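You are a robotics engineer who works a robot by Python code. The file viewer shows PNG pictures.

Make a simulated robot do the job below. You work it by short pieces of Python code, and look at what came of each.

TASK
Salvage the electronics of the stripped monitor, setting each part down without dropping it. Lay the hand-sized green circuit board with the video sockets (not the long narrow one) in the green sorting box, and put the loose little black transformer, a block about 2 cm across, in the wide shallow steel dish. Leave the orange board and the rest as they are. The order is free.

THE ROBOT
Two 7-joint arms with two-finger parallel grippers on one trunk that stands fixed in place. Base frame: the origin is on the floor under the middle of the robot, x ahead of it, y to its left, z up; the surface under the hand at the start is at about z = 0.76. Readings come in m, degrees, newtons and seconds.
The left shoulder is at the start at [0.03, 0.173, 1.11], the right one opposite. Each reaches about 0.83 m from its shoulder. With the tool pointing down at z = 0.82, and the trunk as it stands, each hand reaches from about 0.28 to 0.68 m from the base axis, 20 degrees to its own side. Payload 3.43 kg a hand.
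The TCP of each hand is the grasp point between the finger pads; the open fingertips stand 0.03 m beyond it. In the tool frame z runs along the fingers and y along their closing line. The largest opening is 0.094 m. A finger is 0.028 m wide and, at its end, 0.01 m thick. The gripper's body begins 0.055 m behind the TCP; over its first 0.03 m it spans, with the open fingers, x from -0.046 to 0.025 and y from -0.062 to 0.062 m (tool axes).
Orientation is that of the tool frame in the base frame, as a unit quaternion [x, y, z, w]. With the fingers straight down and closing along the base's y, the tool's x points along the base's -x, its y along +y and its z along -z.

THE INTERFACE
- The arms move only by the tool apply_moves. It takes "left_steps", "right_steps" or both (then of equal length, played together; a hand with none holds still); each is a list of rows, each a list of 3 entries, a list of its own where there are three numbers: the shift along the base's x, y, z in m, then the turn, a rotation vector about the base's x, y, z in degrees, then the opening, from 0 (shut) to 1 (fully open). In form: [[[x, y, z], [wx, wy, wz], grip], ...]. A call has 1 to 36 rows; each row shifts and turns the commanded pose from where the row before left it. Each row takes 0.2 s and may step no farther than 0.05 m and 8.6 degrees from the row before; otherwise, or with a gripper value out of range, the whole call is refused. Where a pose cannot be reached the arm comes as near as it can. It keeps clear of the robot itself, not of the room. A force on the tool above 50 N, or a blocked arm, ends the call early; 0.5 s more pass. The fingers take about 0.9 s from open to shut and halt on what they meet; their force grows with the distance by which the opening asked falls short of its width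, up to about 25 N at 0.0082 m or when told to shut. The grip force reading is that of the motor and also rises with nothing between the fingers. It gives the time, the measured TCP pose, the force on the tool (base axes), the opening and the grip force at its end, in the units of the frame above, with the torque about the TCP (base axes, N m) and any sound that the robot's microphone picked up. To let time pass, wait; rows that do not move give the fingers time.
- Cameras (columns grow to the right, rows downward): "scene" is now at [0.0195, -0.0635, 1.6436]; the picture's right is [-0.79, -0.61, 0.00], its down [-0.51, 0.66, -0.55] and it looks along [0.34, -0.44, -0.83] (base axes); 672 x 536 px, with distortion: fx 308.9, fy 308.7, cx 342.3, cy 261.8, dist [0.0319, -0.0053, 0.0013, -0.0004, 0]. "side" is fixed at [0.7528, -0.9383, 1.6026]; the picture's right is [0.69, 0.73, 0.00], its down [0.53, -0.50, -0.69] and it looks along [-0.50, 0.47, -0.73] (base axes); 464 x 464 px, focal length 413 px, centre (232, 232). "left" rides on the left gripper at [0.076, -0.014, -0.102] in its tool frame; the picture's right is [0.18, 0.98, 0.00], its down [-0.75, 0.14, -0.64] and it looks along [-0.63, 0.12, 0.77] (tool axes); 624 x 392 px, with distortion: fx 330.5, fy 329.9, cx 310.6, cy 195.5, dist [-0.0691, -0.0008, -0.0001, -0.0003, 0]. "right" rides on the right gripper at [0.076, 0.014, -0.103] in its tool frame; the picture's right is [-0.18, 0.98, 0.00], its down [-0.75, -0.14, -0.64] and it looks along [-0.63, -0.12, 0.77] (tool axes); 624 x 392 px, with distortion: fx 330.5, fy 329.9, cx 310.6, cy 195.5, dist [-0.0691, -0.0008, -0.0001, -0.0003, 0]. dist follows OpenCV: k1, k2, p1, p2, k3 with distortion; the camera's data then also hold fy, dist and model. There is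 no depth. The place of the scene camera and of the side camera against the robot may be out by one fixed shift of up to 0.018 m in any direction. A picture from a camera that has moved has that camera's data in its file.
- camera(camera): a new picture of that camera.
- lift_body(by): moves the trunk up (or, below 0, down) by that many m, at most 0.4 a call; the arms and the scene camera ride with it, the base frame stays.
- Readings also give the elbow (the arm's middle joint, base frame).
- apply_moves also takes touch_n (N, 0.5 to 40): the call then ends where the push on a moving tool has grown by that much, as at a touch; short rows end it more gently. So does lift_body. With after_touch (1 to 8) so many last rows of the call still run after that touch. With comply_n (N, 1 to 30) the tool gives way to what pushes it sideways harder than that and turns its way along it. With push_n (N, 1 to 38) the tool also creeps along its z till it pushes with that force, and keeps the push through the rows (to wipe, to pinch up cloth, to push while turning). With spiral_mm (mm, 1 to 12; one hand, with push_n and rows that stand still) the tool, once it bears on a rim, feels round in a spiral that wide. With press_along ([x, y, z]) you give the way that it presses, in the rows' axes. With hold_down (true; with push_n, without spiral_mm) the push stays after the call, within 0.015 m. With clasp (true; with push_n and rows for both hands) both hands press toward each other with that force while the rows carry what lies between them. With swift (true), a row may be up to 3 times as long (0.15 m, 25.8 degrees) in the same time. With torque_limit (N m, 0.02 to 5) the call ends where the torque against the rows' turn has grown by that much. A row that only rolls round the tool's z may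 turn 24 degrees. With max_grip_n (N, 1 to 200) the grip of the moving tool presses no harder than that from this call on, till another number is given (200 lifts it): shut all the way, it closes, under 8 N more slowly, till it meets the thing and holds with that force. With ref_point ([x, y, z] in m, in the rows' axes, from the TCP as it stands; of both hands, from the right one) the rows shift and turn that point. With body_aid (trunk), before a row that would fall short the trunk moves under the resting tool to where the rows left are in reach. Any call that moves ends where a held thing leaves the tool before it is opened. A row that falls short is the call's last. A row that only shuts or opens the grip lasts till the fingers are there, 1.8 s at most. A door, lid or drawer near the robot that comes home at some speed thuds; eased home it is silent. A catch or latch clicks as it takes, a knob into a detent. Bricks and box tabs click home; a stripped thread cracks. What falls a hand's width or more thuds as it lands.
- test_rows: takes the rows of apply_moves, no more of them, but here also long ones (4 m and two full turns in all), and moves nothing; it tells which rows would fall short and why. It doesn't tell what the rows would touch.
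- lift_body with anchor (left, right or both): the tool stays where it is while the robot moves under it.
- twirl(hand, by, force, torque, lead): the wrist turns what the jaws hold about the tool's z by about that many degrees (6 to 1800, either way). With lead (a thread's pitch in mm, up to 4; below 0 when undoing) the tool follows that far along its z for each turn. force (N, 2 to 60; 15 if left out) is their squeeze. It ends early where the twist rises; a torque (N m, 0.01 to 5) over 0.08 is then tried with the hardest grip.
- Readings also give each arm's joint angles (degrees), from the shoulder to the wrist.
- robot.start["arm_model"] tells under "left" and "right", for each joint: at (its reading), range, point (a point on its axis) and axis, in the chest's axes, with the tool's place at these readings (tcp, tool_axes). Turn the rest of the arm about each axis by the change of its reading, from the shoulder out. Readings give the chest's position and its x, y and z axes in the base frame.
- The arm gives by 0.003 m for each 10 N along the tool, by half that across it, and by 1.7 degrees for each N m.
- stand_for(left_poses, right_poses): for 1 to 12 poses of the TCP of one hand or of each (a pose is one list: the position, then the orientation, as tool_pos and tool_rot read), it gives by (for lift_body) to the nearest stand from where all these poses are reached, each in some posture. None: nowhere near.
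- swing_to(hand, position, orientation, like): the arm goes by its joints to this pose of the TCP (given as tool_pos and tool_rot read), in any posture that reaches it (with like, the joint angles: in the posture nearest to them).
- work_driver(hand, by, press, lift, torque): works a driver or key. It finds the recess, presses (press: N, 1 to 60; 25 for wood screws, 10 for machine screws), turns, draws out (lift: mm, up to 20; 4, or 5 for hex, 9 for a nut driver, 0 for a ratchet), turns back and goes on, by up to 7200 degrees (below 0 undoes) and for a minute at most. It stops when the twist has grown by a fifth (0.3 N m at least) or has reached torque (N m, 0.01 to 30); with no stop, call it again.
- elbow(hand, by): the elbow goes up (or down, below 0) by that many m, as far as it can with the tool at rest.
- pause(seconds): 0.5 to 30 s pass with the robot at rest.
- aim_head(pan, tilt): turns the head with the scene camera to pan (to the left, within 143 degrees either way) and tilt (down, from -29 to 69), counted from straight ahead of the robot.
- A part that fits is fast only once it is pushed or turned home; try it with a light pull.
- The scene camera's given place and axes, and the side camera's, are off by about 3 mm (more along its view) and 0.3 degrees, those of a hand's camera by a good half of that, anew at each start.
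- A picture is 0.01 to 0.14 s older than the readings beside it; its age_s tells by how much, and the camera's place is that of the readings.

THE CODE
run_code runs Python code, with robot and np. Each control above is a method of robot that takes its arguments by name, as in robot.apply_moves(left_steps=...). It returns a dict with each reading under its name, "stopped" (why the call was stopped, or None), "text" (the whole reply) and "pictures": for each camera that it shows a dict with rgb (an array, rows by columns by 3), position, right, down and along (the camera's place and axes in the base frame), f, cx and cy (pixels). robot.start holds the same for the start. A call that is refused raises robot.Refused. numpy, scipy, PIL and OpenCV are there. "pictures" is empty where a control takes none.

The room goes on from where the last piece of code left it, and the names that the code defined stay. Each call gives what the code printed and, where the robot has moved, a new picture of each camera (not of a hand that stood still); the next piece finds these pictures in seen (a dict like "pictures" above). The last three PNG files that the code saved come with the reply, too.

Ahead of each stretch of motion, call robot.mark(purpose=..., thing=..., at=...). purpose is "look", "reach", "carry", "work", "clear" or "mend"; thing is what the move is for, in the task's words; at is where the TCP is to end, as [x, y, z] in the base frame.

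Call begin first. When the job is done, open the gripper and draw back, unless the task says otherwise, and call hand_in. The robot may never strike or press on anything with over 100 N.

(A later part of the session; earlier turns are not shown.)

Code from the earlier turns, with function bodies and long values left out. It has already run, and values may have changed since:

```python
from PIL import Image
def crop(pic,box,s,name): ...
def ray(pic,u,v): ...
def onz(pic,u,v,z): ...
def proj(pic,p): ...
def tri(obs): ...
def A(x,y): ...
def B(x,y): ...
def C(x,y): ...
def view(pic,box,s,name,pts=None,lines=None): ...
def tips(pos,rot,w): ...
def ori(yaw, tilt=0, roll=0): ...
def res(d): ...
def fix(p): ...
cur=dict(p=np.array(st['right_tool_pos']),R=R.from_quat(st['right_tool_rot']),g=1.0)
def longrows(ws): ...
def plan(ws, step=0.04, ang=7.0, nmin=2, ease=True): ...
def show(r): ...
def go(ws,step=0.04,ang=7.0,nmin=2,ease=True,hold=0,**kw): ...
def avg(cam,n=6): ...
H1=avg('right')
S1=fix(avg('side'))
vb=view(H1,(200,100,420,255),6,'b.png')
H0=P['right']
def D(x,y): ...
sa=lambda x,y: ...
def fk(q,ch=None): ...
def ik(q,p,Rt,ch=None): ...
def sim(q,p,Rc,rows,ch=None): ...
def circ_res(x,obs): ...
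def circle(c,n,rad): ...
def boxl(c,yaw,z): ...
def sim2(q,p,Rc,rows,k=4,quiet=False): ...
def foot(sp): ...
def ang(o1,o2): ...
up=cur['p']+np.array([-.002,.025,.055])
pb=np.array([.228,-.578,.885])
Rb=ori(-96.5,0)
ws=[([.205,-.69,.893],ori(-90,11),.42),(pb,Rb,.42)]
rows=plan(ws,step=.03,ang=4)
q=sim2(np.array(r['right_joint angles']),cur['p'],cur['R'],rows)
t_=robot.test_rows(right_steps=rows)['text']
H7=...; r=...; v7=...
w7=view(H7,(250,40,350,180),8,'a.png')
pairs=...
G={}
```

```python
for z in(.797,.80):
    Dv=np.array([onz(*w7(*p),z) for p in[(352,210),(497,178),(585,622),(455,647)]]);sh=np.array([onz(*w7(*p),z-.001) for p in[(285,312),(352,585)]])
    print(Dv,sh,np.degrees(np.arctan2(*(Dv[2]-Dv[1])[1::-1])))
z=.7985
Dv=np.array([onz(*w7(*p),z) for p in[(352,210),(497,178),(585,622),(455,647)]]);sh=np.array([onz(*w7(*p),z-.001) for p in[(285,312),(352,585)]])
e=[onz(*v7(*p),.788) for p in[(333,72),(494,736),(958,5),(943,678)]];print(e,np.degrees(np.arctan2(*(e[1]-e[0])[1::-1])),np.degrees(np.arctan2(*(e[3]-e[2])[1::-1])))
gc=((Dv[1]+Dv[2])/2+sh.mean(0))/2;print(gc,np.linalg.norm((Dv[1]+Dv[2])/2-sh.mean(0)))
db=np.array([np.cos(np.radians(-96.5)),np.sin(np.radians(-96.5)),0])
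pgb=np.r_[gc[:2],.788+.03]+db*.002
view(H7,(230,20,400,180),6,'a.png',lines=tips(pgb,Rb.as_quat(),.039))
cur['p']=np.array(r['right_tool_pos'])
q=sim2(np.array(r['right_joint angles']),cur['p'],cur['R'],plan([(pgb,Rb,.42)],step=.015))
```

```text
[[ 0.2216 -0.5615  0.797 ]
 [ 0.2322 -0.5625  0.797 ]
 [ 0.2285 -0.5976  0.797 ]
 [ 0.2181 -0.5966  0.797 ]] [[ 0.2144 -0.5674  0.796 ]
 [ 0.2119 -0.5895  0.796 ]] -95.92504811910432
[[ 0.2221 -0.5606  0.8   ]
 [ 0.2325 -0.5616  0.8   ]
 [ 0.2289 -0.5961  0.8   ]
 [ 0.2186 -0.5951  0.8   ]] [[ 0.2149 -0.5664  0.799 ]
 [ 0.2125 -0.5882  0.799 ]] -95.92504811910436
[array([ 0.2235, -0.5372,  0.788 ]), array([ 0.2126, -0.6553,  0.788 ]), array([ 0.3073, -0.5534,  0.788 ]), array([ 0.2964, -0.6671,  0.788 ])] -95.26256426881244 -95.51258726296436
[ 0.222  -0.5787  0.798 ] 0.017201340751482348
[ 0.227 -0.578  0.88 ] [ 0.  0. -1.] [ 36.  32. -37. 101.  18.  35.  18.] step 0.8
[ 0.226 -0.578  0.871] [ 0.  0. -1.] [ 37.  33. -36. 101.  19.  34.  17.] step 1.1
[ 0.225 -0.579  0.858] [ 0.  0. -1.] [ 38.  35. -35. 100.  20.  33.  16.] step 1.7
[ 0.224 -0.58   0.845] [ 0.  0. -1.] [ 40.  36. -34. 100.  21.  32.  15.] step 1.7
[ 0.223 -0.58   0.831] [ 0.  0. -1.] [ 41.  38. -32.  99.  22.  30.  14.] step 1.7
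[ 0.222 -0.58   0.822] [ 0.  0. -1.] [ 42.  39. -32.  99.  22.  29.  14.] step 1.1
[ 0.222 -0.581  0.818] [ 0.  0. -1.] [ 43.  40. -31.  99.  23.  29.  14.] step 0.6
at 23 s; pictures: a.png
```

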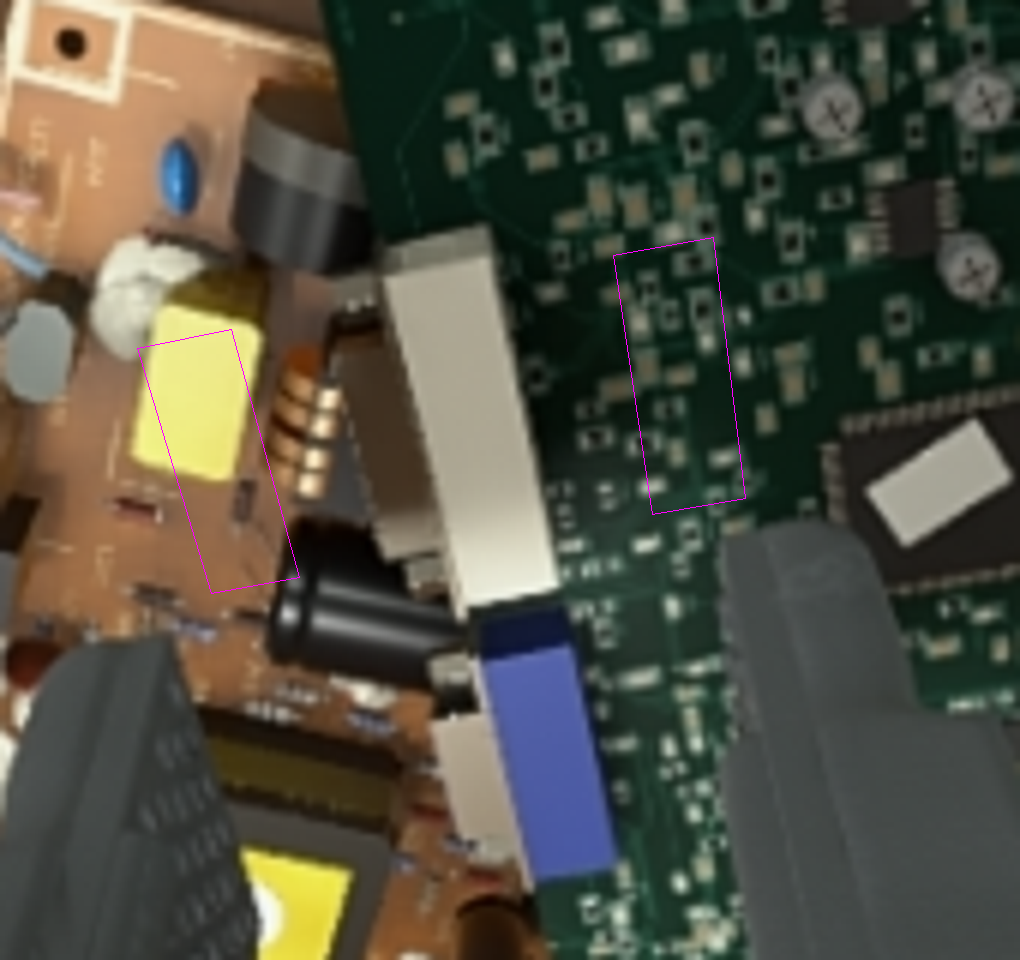

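```python
Rb=ori(-95.8,0);pgb=np.r_[gc[:2],.818]+db*.001
robot.mark(purpose='reach',thing='green circuit board with the video sockets',at=list(map(float,pgb)))
r=go([(pgb+[0,0,.012],Rb,.36)],step=.015)
H8=avg('right');w8=view(H8,(230,50,400,220),6,'a.png',lines=[list(Dv)+[Dv[0]],list(sh)]+tips(r['right_tool_pos'],r['right_tool_rot'],r['right_width']))
```

```text
6 rows
stopped None
clock: 25.1
right_tool_pos: [0.2207, -0.5808, 0.8292]
right_tool_rot: [0.741, 0.671, 0.002, -0.001]
right_ft_force: [1.0, -0.6, 0.2]
right_wrist_torque: [-0.03, 0.03, 0.0]
right_width: 0.0331
right_gripper_force: 0.0
right_joint angles: [42.0, 38.0, -31.8, 99.1, 21.9, 30.4, 13.4]
right_elbow: [0.1844, -0.405, 1.273]
right joints allow a turn about the tool's z of: [190.0, -250.0]
trunk travel left (down, up): [-0.226, 0.184]
chest position: [0.0007, -0.0, 1.1104]
at 25 s; pictures: scene, right, side, a.png
```

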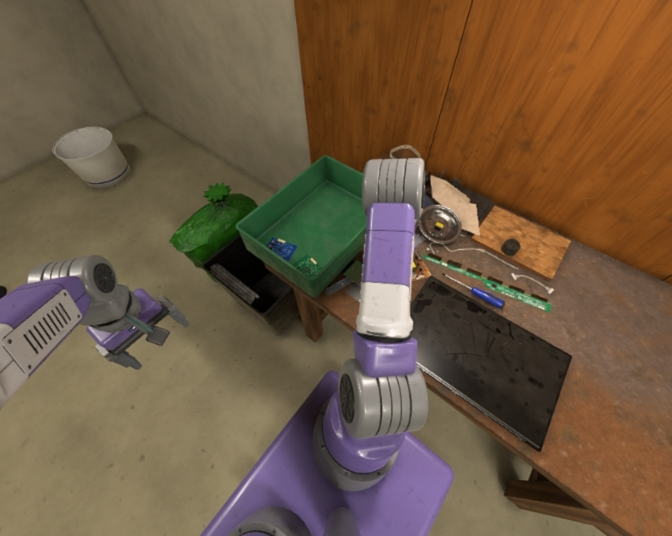

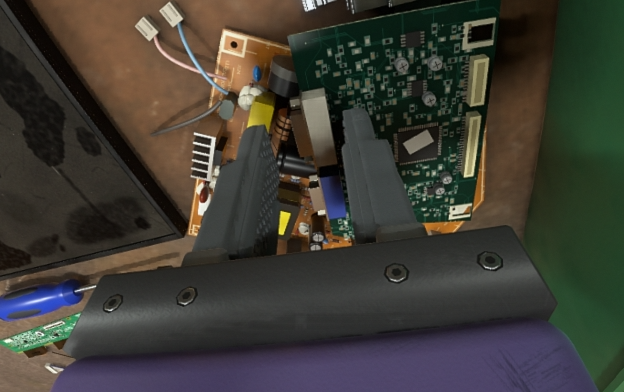

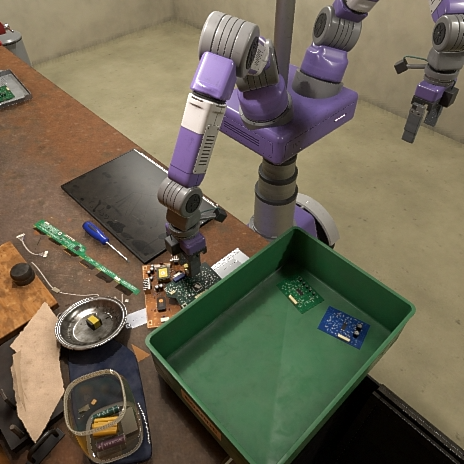

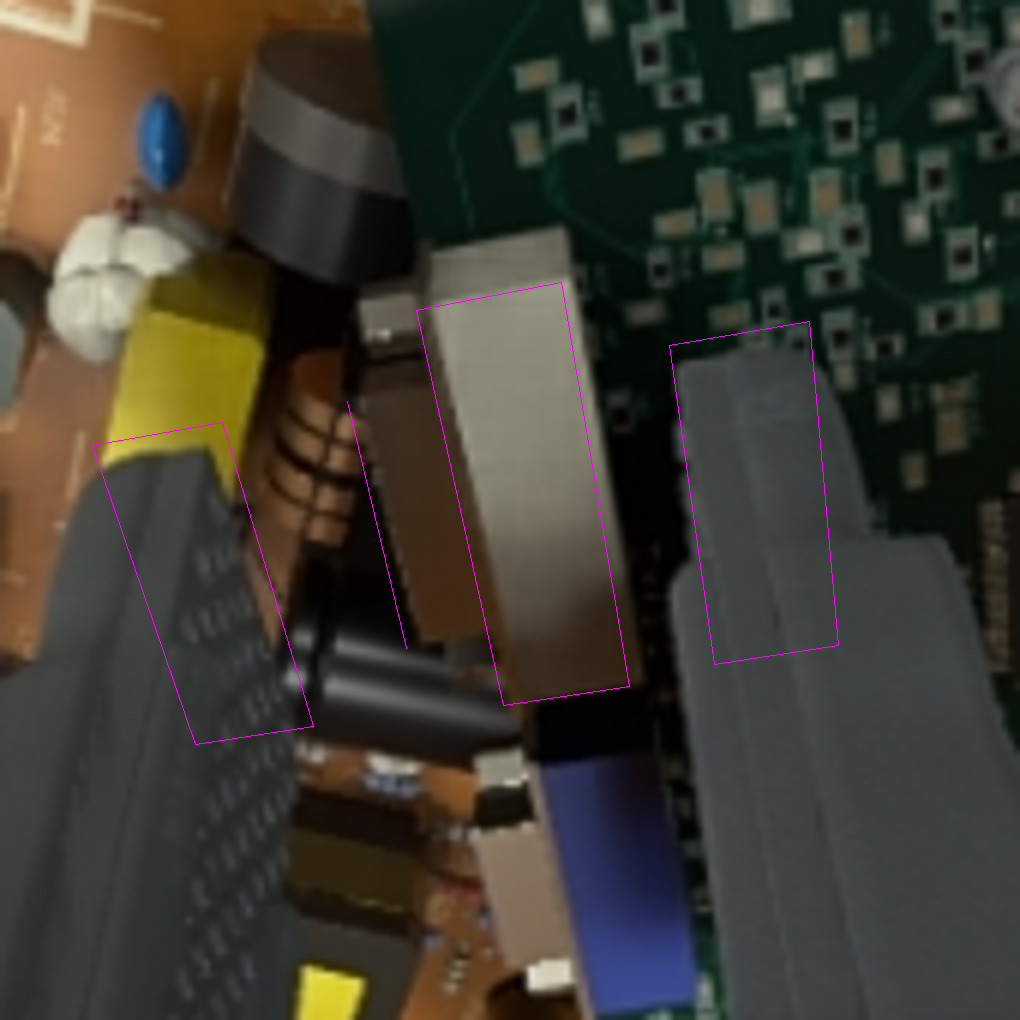

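```python
rw=[[[.0009,0,-.003],[0,0,0],.36]]*2+[[[0,0,-.0015],[0,0,0],.36]]*7+[[[0,0,.0008],[0,0,0],.36]]
r=robot.apply_moves(right_steps=rw,touch_n=2.0,after_touch=1);show(r)
cur['p']=np.array(r['right_tool_pos'])
H9=avg('right');w9=view(H9,(230,50,400,220),6,'a.png')
```

```text
stopped None
clock: 27.3
right_tool_pos: [0.2232, -0.5812, 0.8216]
right_tool_rot: [0.741, 0.671, 0.002, -0.001]
right_ft_force: [0.5, 0.0, 0.4]
right_wrist_torque: [-0.03, 0.03, 0.03]
right_width: 0.0331
right_gripper_force: 0.0
right_joint angles: [42.5, 39.1, -31.2, 98.5, 22.3, 29.8, 13.3]
right_elbow: [0.1843, -0.4106, 1.2688]
right joints allow a turn about the tool's z of: [190.0, -250.0]
a touch in row 6; it went on from row 10
trunk travel left (down, up): [-0.226, 0.184]
chest position: [0.0007, -0.0001, 1.1104]
at 27 s; pictures: scene, right, side, a.png
```

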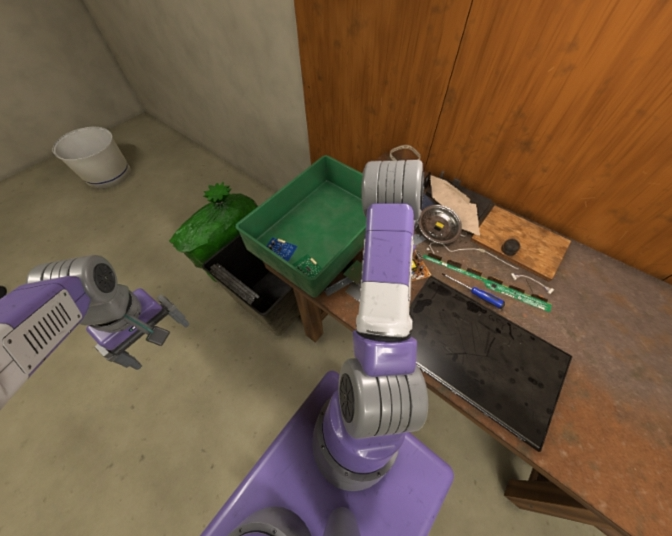

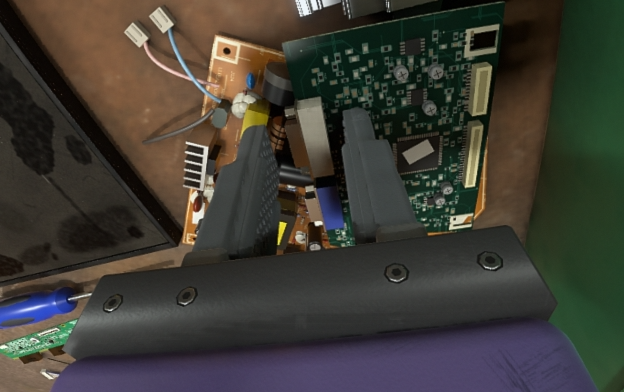

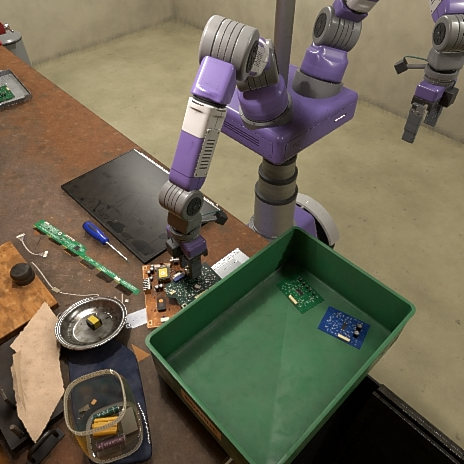

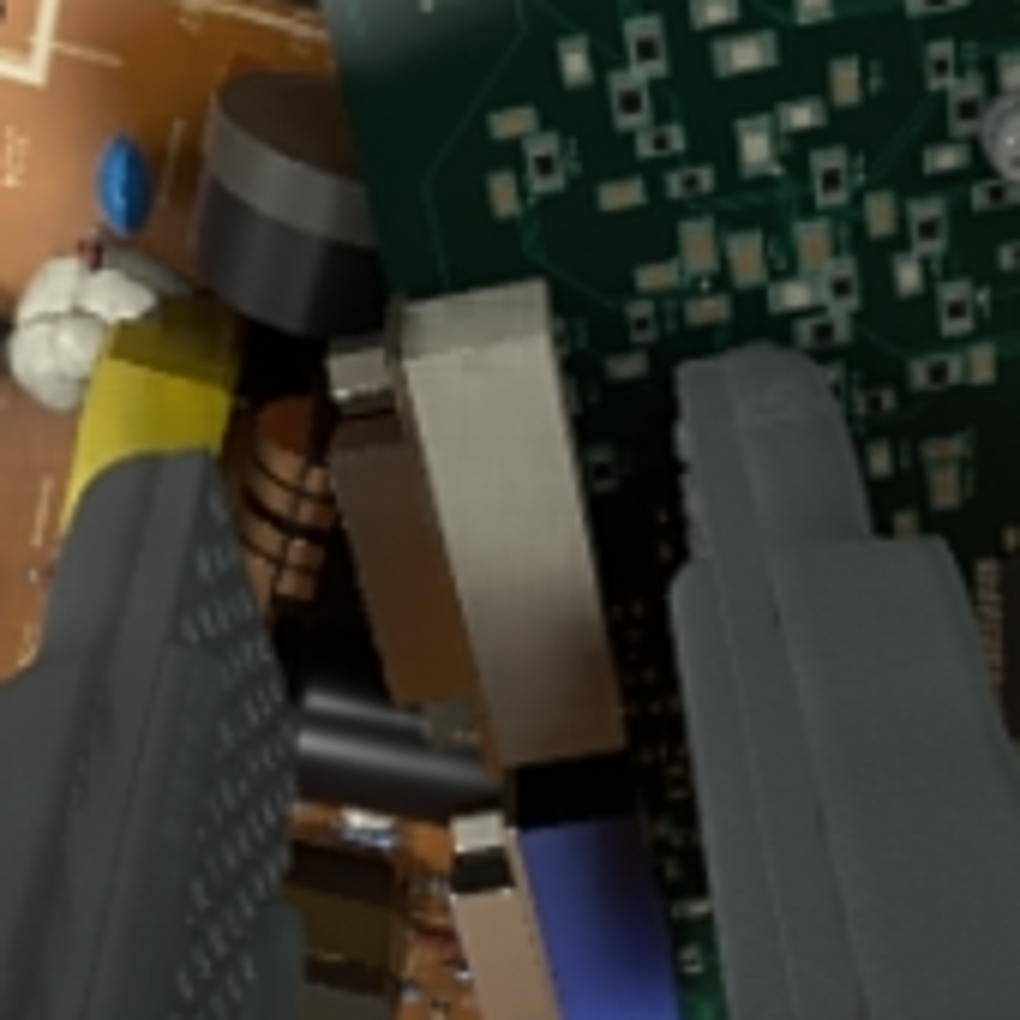

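```python
r=robot.apply_moves(right_steps=[[[0,0,0],[0,0,0],0.0]],max_grip_n=24);cur['g']=0.0;show(r)
H10=avg('right');w10=view(H10,(230,50,400,220),6,'a.png')
```

```text
stopped None
clock: 28.0
right_tool_pos: [0.2236, -0.5808, 0.8216]
right_tool_rot: [0.741, 0.671, 0.002, -0.001]
right_ft_force: [0.6, -0.7, -0.2]
right_mean force: [0.43, -0.09, -0.03]
right_wrist_torque: [0.01, 0.03, 0.0]
right_width: 0.0161
right_gripper_force: 24.9
right_joint angles: [42.4, 39.1, -31.3, 98.6, 22.3, 29.8, 13.3]
right_elbow: [0.1843, -0.4106, 1.2688]
right joints allow a turn about the tool's z of: [190.0, -250.0]
trunk travel left (down, up): [-0.226, 0.184]
chest position: [0.0007, -0.0001, 1.1104]
at 28 s; pictures: scene, right, side, a.png
```

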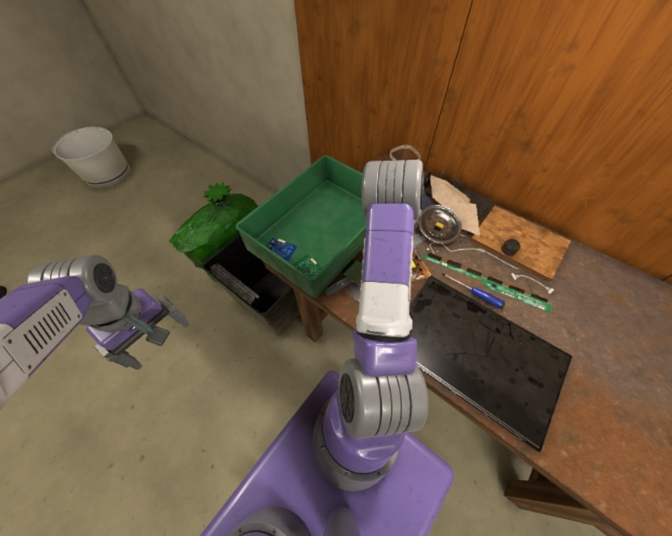

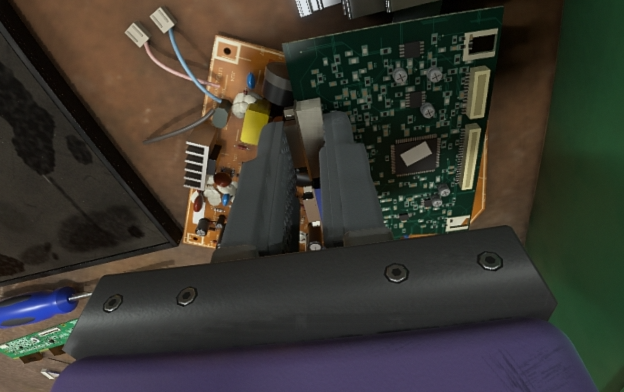

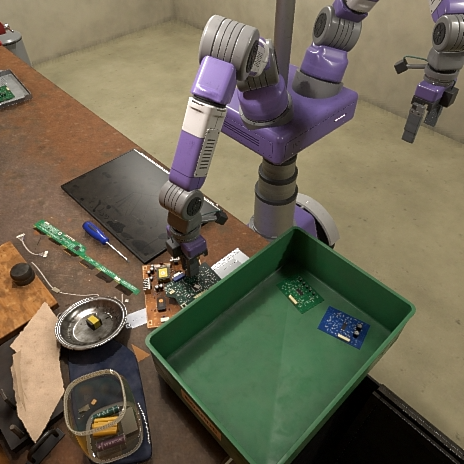

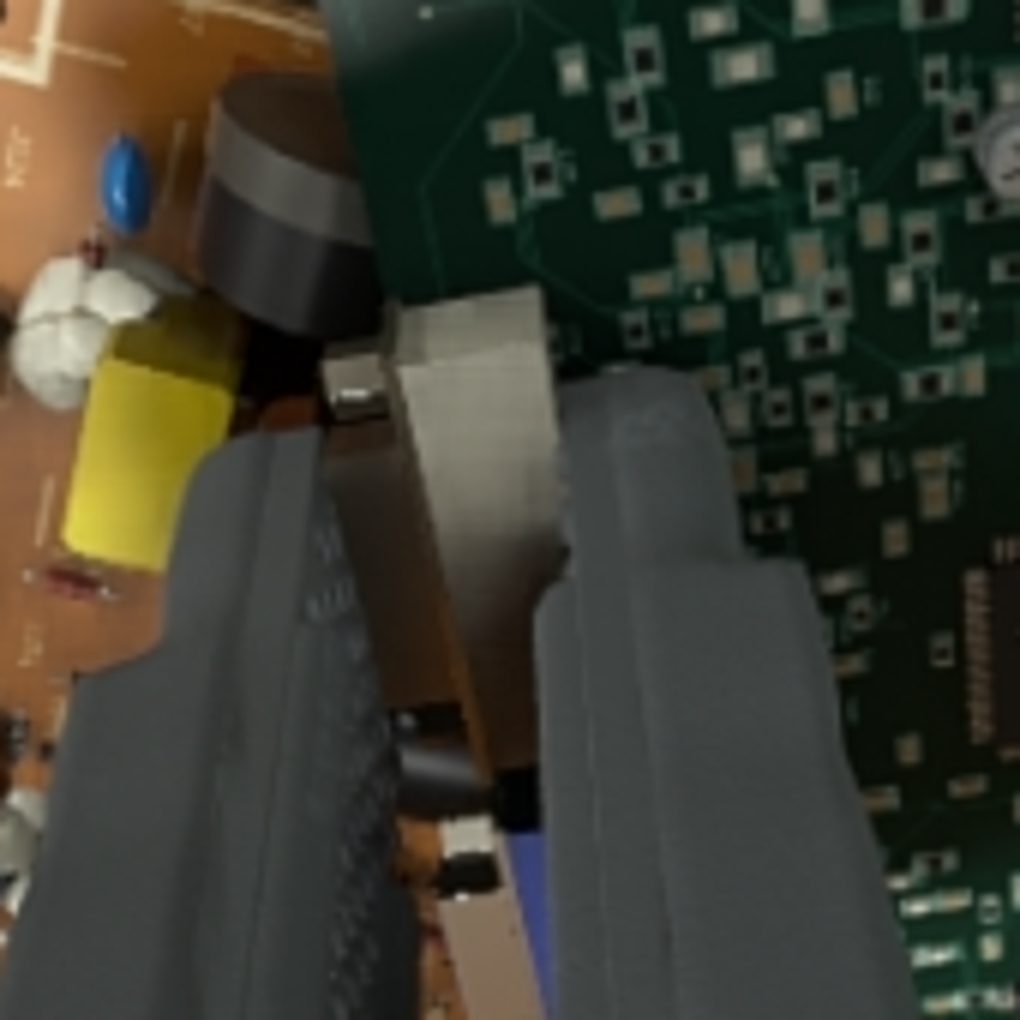

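```python
cur['p']=np.array(r['right_tool_pos']);pgrab=cur['p'].copy()
pbox=np.array([.455,-.545,.80])
robot.mark(purpose='carry',thing='green circuit board to the green sorting box',at=list(map(float,pbox)))
r=go([(pgrab+[0,0,.025],Rb,0.0)],step=.01)
H11=avg('right');w11=view(H11,(260,0,520,240),4,'a.png');view(H10,(260,0,520,240),4,'b.png')
```

```text
5 rows
stopped None
clock: 29.4
right_tool_pos: [0.2243, -0.5796, 0.8461]
right_tool_rot: [0.741, 0.671, 0.002, -0.001]
right_ft_force: [-0.5, 0.2, -1.7]
right_wrist_torque: [0.02, 0.06, 0.02]
right_width: 0.0161
right_gripper_force: 25.1
right_joint angles: [40.0, 36.0, -33.4, 99.6, 20.6, 32.2, 14.8]
right_elbow: [0.1837, -0.4006, 1.2864]
right joints allow a turn about the tool's z of: [190.0, -250.0]
trunk travel left (down, up): [-0.226, 0.184]
chest position: [0.0008, -0.0, 1.1104]
at 29 s; pictures: scene, right, side, a.png, b.png
```

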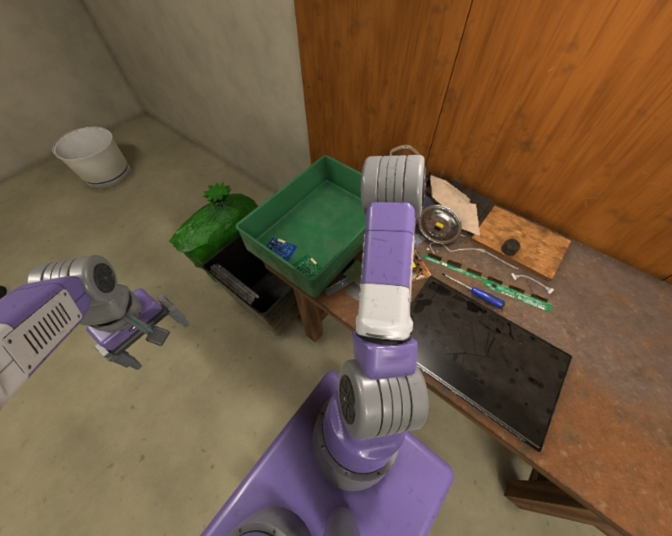

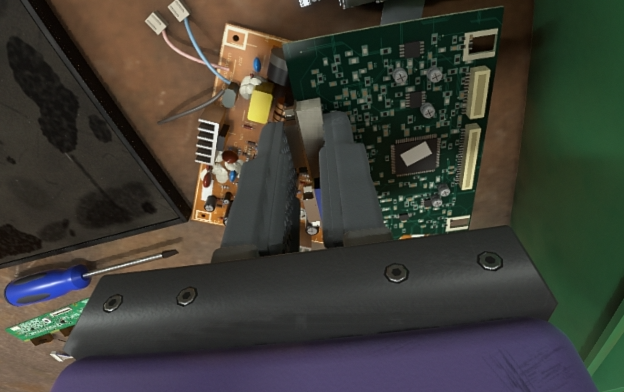

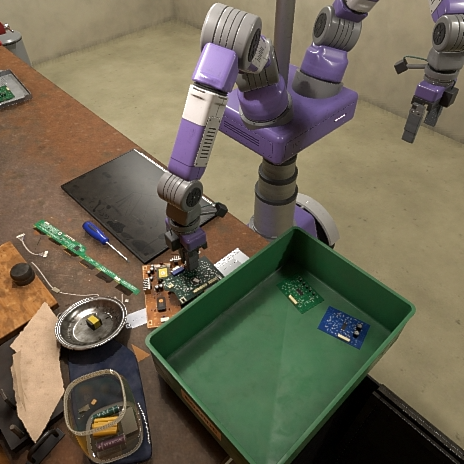

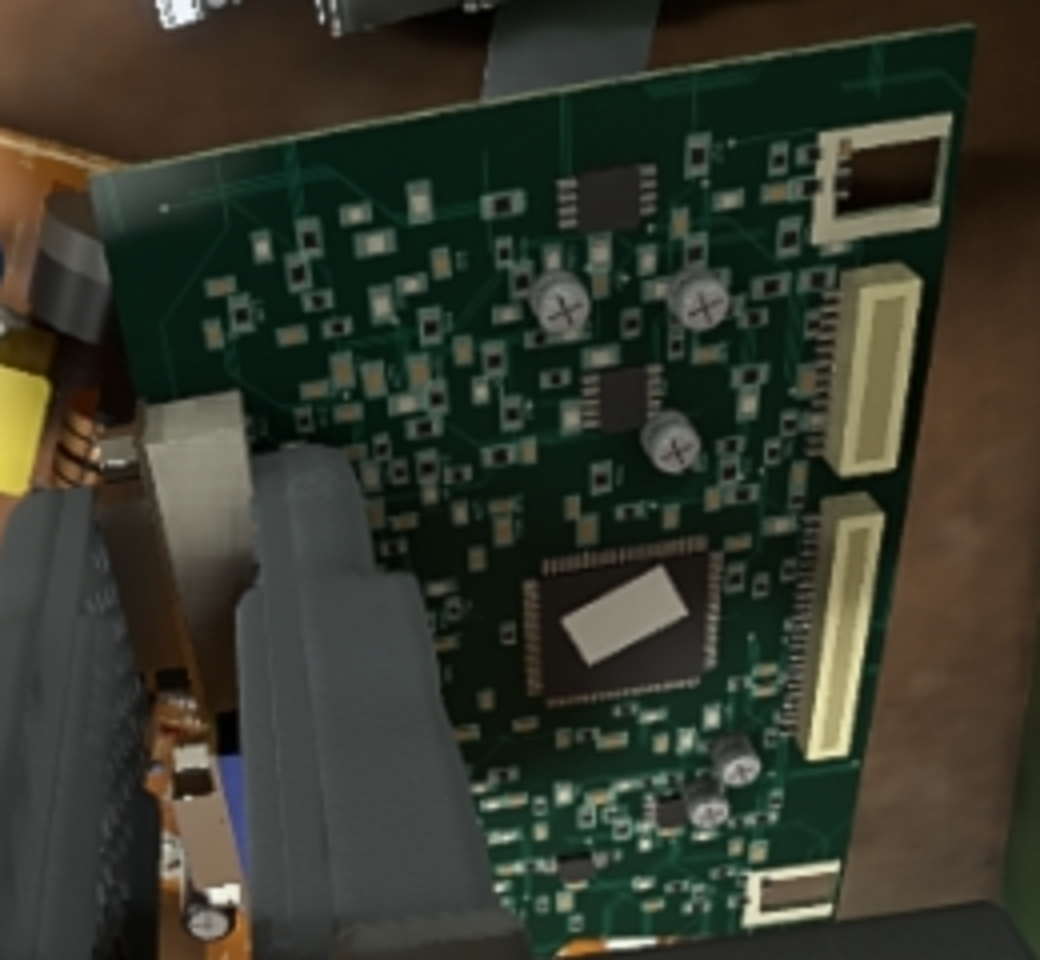

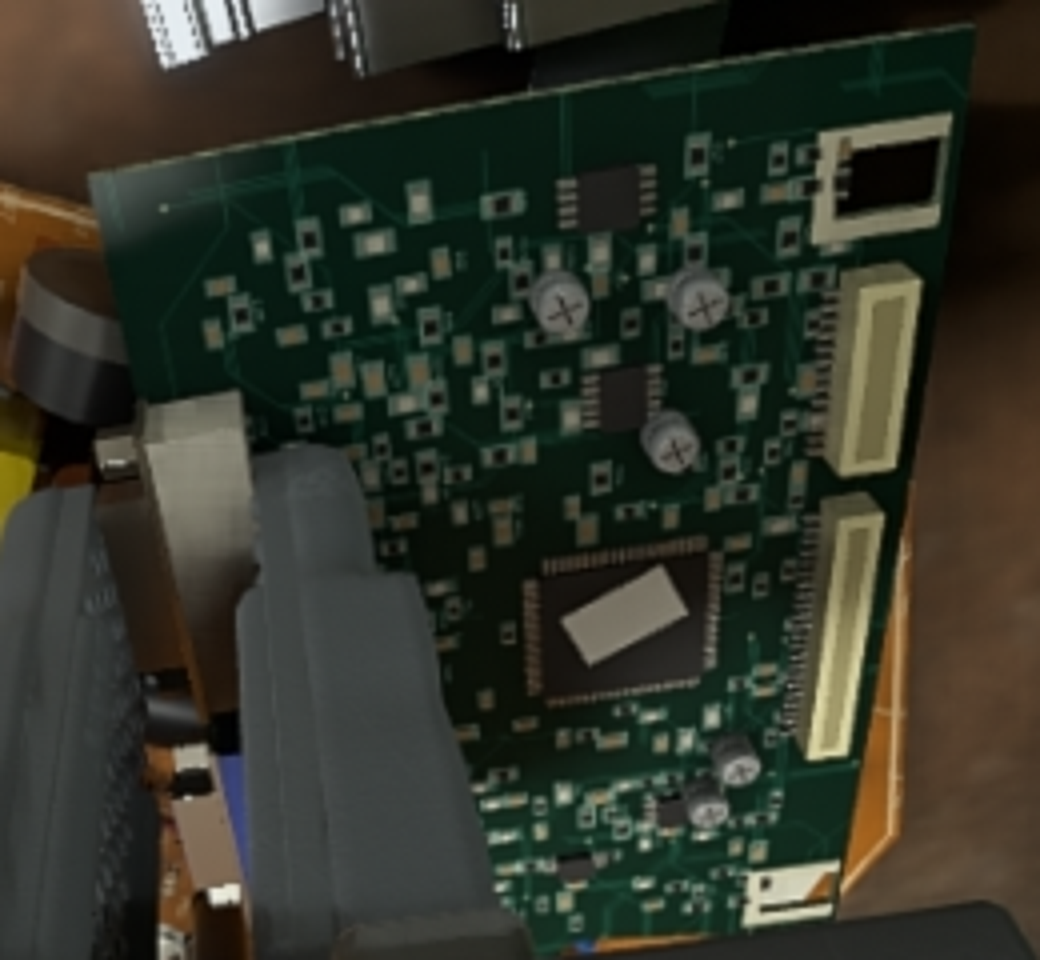

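```python
cur['p']=np.array(r['right_tool_pos'])
print('small boards reach to',onz(H0,300,124,.767),onz(H0,299,58,.767),onz(H0,305,151,.767),onz(H0,330,196,.767))
ws=[([.228,-.578,.925],Rb,0.),([.28,-.571,.962],ori(-94),0.),([.40,-.556,.96],ori(-91),0.),([.452,-.549,.915],ori(-90),0.),([.455,-.548,.825],ori(-90),0.)]
rows=plan(ws,step=.024,ang=4)
q=sim2(np.array(r['right_joint angles']),cur['p'],cur['R'],rows,k=2)
t_=robot.test_rows(right_steps=rows)['text'];print(t_)
```

```text
small boards reach to [ 0.4835 -0.4661  0.767 ] [ 0.3913 -0.4482  0.767 ] [ 0.53   -0.4679  0.767 ] [ 0.6265 -0.4436  0.767 ]
[ 0.224 -0.58   0.856] [ 0.  0. -1.] [ 39.  35. -34. 100.  20.  33.  16.] step 1.2
[ 0.225 -0.579  0.874] [ 0.  0. -1.] [ 37.  33. -36. 101.  18.  35.  17.] step 2.3
[ 0.226 -0.579  0.898] [ 0.  0. -1.] [ 34.  30. -38. 101.  16.  37.  19.] step 3.0
[ 0.227 -0.578  0.919] [ 0.  0. -1.] [ 32.  27. -40. 101.  14.  40.  20.] step 2.5
[ 0.234 -0.577  0.937] [ 0.  0. -1.] [ 29.  25. -41. 100.  12.  42.  22.] step 2.5
[ 0.254 -0.574  0.953] [ 0.  0. -1.] [ 26.  25. -42.  98.  11.  45.  26.] step 3.4
[ 0.278 -0.571  0.962] [ 0.  0. -1.] [ 24.  26. -42.  95.  10.  48.  28.] step 2.9
[ 0.3   -0.568  0.962] [ 0.  0. -1.] [ 22.  28. -42.  92.  10.  49.  30.] step 2.7
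[ 0.324 -0.565  0.962] [ 0.  0. -1.] [ 21.  30. -41.  89.  11.  51.  32.] step 3.4
[ 0.349 -0.562  0.961] [ 0.  0. -1.] [ 20.  33. -40.  85.  11.  53.  34.] step 3.9
[ 0.373 -0.559  0.961] [ 0.  0. -1.] [ 20.  36. -40.  81.  11.  55.  36.] step 4.3
[ 0.395 -0.557  0.96 ] [ 0.  0. -1.] [ 20.  38. -39.  76.  12.  57.  37.] step 4.4
[ 0.417 -0.554  0.955] [ 0.  0. -1.] [ 20.  42. -38.  72.  13.  59.  39.] step 4.6
[ 0.439 -0.551  0.938] [ 0.  0. -1.] [ 21.  46. -37.  67.  14.  59.  40.] step 4.9
[ 0.451 -0.549  0.918] [ 0.  0. -1.] [ 22.  49. -36.  64.  15.  59.  40.] step 3.6
[ 0.453 -0.549  0.899] [ 0.  0. -1.] [ 22.  51. -36.  63.  15.  57.  40.] step 2.1
[ 0.454 -0.548  0.877] [ 0.  0. -1.] [ 24.  54. -35.  63.  16.  55.  40.] step 2.4
[ 0.455 -0.548  0.852] [ 0.  0. -1.] [ 25.  57. -34.  62.  17.  53.  40.] step 2.7
[ 0.455 -0.548  0.834] [ 0.  0. -1.] [ 26.  59. -34.  61.  17.  52.  40.] step 2.1
[ 0.455 -0.548  0.825] [ 0.  0. -1.] [ 26.  60. -33.  60.  17.  52.  40.] step 1.1
every row is in reach
at 29 s; pictures: scene, side
```

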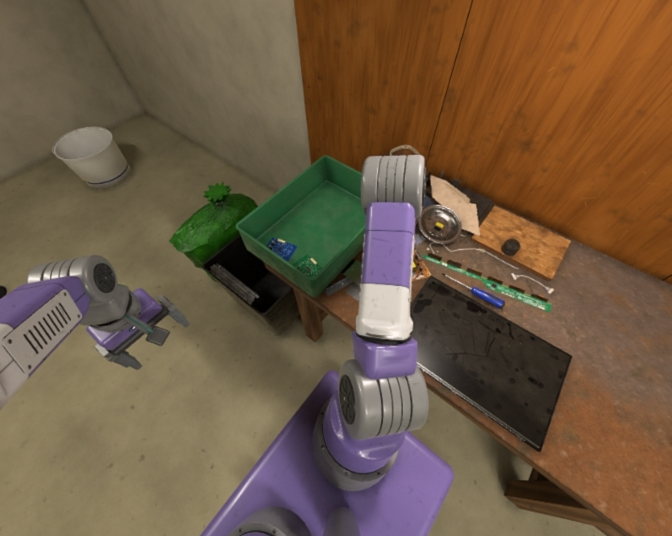

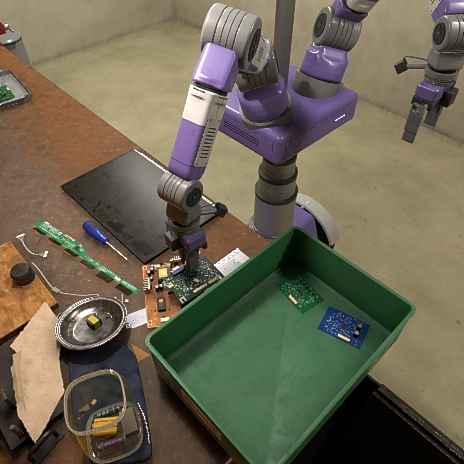

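```python
r=go(ws,step=.024,ang=4)
```

```text
20 rows
stopped None
clock: 33.9
right_tool_pos: [0.4542, -0.5476, 0.8261]
right_tool_rot: [0.709, 0.705, 0.002, 0.001]
right_ft_force: [-0.3, 0.7, -0.7]
right_wrist_torque: [0.05, 0.04, -0.06]
right_width: 0.0161
right_gripper_force: 24.9
right_joint angles: [26.7, 59.2, -32.4, 60.7, 16.4, 51.3, 40.0]
right_elbow: [0.2792, -0.3592, 1.1901]
right joints allow a turn about the tool's z of: [150.0, -240.0]
trunk travel left (down, up): [-0.226, 0.184]
chest position: [0.0007, -0.0001, 1.1104]
at 34 s; pictures: scene, right, side
```

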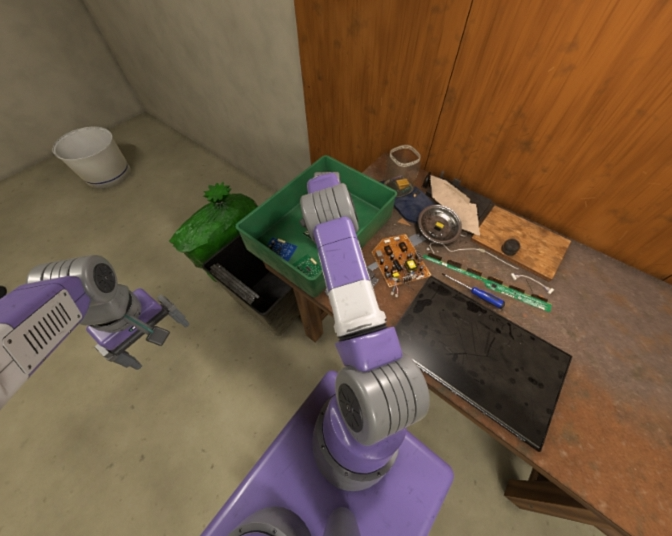

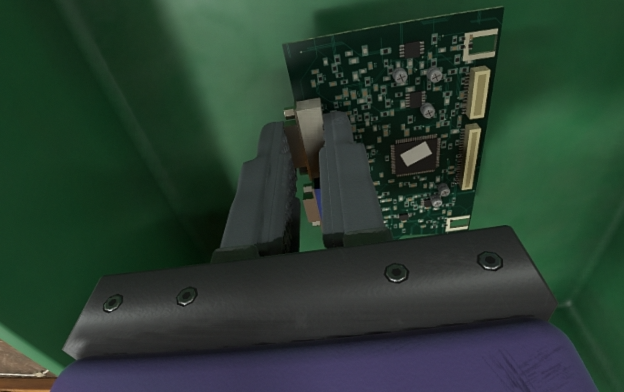

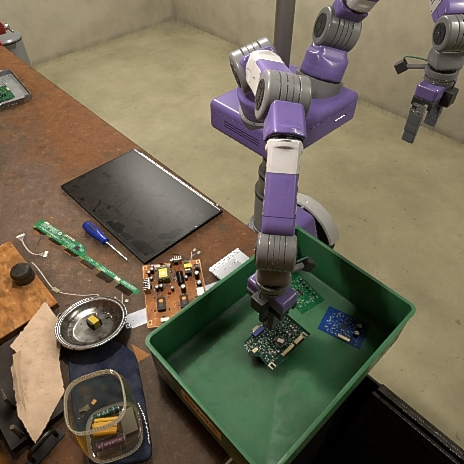

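```python
rw=[[[0,0,-.005],[0,0,0],0.]]*4+[[[0,0,-.002],[0,0,0],0.]]*9
r=robot.apply_moves(right_steps=rw,touch_n=2.5);show(r)
cur['p']=np.array(r['right_tool_pos'])
```

```text
stopped stopped in row 10 (right hand): the force on the tool changed by as much as was asked; the commanded pose now lies on the row's line, as far along as the tool got
clock: 36.3
right_tool_pos: [0.4541, -0.5483, 0.7985]
right_tool_rot: [0.709, 0.705, 0.003, 0.0]
right_ft_force: [-0.8, 1.3, 0.1]
right_wrist_torque: [0.02, 0.03, -0.01]
right_width: 0.0161
right_gripper_force: 24.9
right_joint angles: [28.4, 62.6, -31.5, 58.6, 17.0, 49.7, 39.9]
right_elbow: [0.2832, -0.3649, 1.1693]
right joints allow a turn about the tool's z of: [150.0, -240.0]
trunk travel left (down, up): [-0.226, 0.184]
chest position: [0.0006, -0.0, 1.1104]
stopped in row 10 (right hand): the force on the tool changed by as much as was asked; the commanded pose now lies on the row's line, as far along as the tool got
at 36 s; pictures: scene, right, side
```

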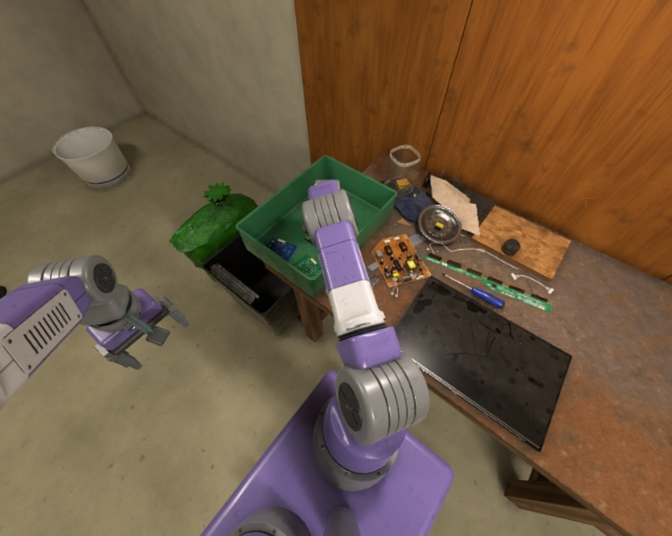

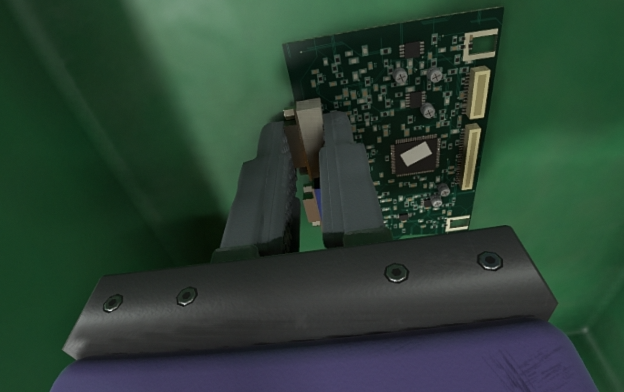

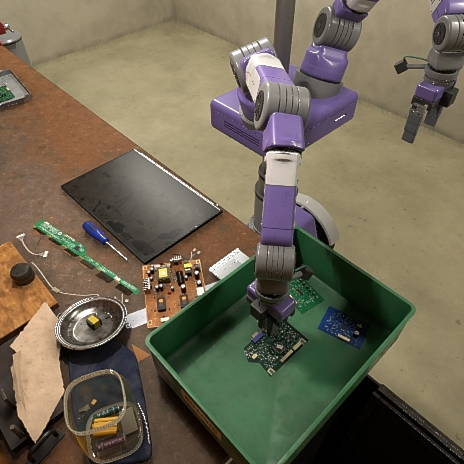

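```python
up=np.array([.44,-.52,.99])
robot.mark(purpose='clear',thing='green circuit board in the green sorting box',at=list(map(float,up)))
r=robot.apply_moves(right_steps=[[[0,0,0],[0,0,0],0.32]]);cur['g']=.32;print(r['right_width'],r['stopped'])
r=go([(cur['p']+[0,0,.05],cur['R'],.32),(up,cur['R'],1.0)],step=.028)
S9=avg('side');SC9=avg('scene')
a=Image.fromarray(np.hstack([S1['rgb'][130:],S9['rgb'][130:]]));a.resize((a.width*2,a.height*2),Image.BICUBIC).save('a.png')
df=np.abs(S1['rgb'].astype(int)-S9['rgb']).max(2);Image.fromarray(np.clip(df*3,0,255).astype(np.uint8)).resize((928,928)).save('b.png')
```

```text
0.0301 None
9 rows
stopped None
clock: 39.3
right_tool_pos: [0.4404, -0.5207, 0.9905]
right_tool_rot: [0.708, 0.706, 0.002, -0.001]
right_ft_force: [0.2, -0.1, 0.0]
right_wrist_torque: [0.03, -0.02, 0.0]
right_width: 0.094
right_gripper_force: 0.0
right_joint angles: [14.0, 38.7, -37.9, 71.9, 9.2, 62.0, 44.2]
right_elbow: [0.2415, -0.3257, 1.3055]
right joints allow a turn about the tool's z of: [150.0, -240.0]
trunk travel left (down, up): [-0.226, 0.184]
chest position: [0.0006, -0.0001, 1.1104]
at 39 s; pictures: scene, right, side, a.png, b.png
```

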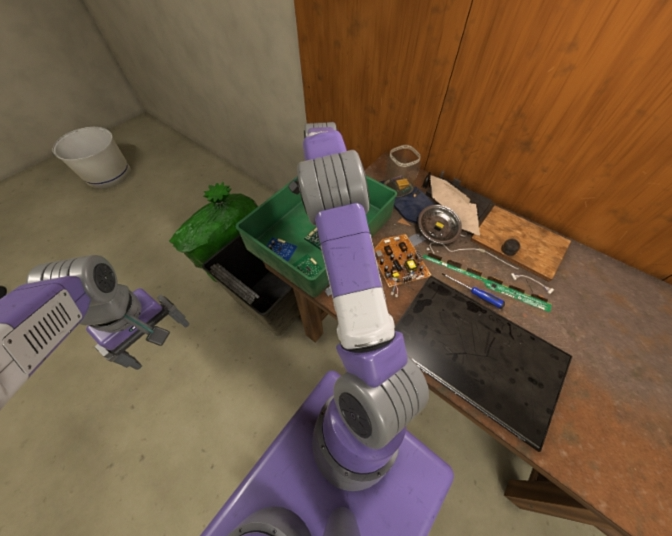

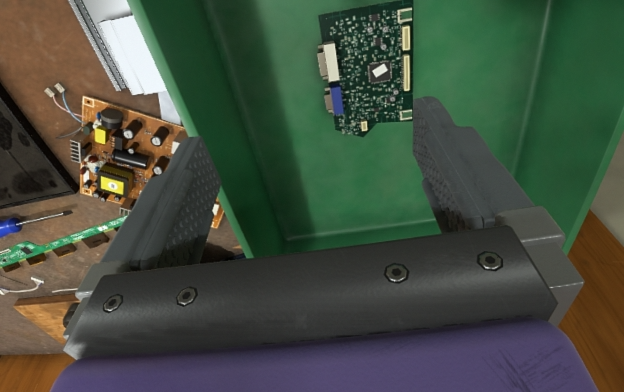

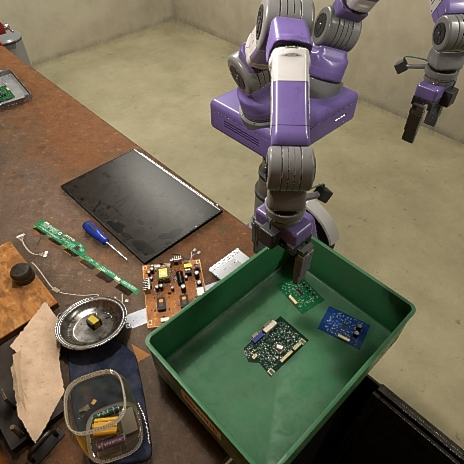

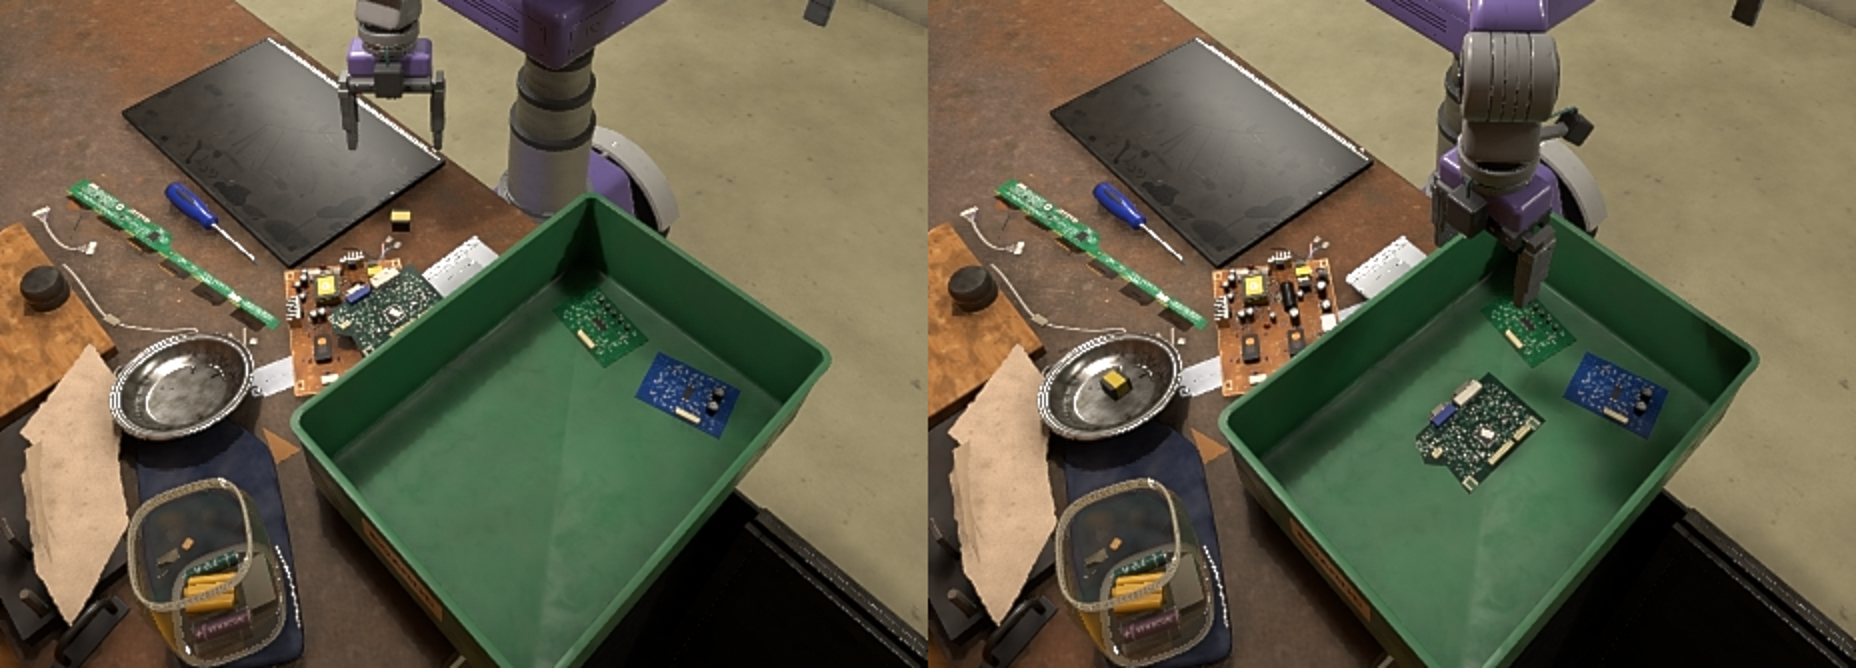

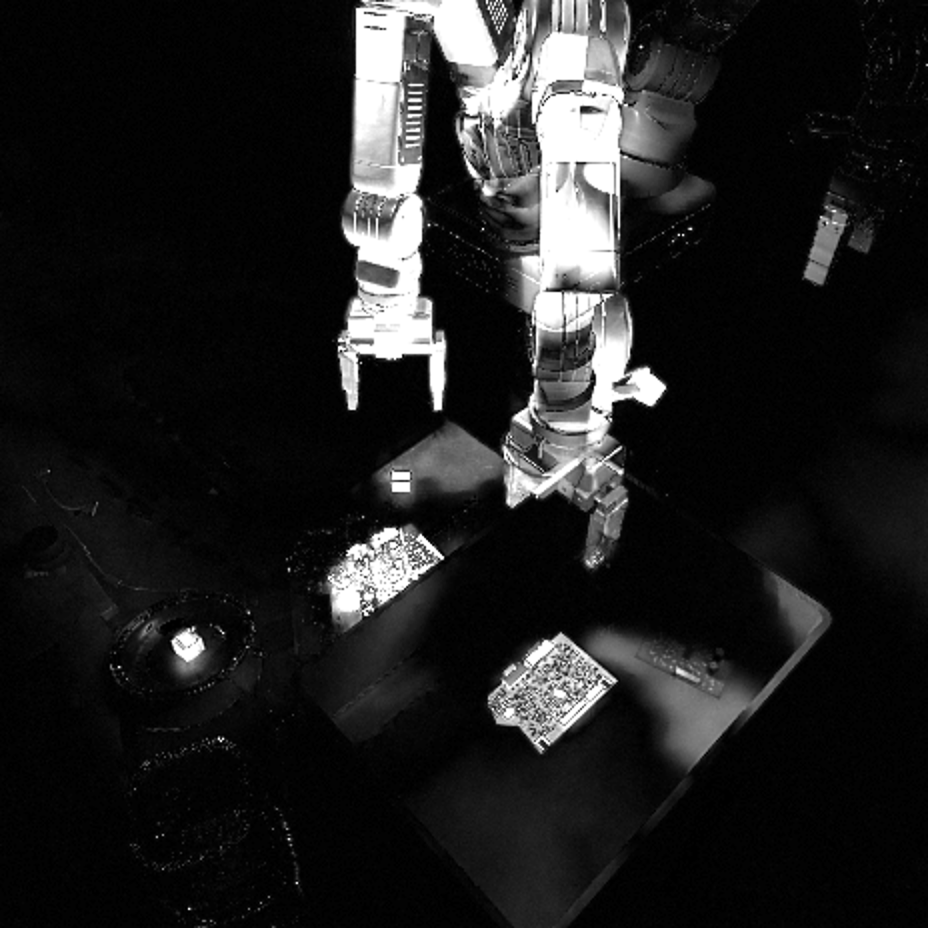

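Request:
hand_in()

```text
Handed in.
```

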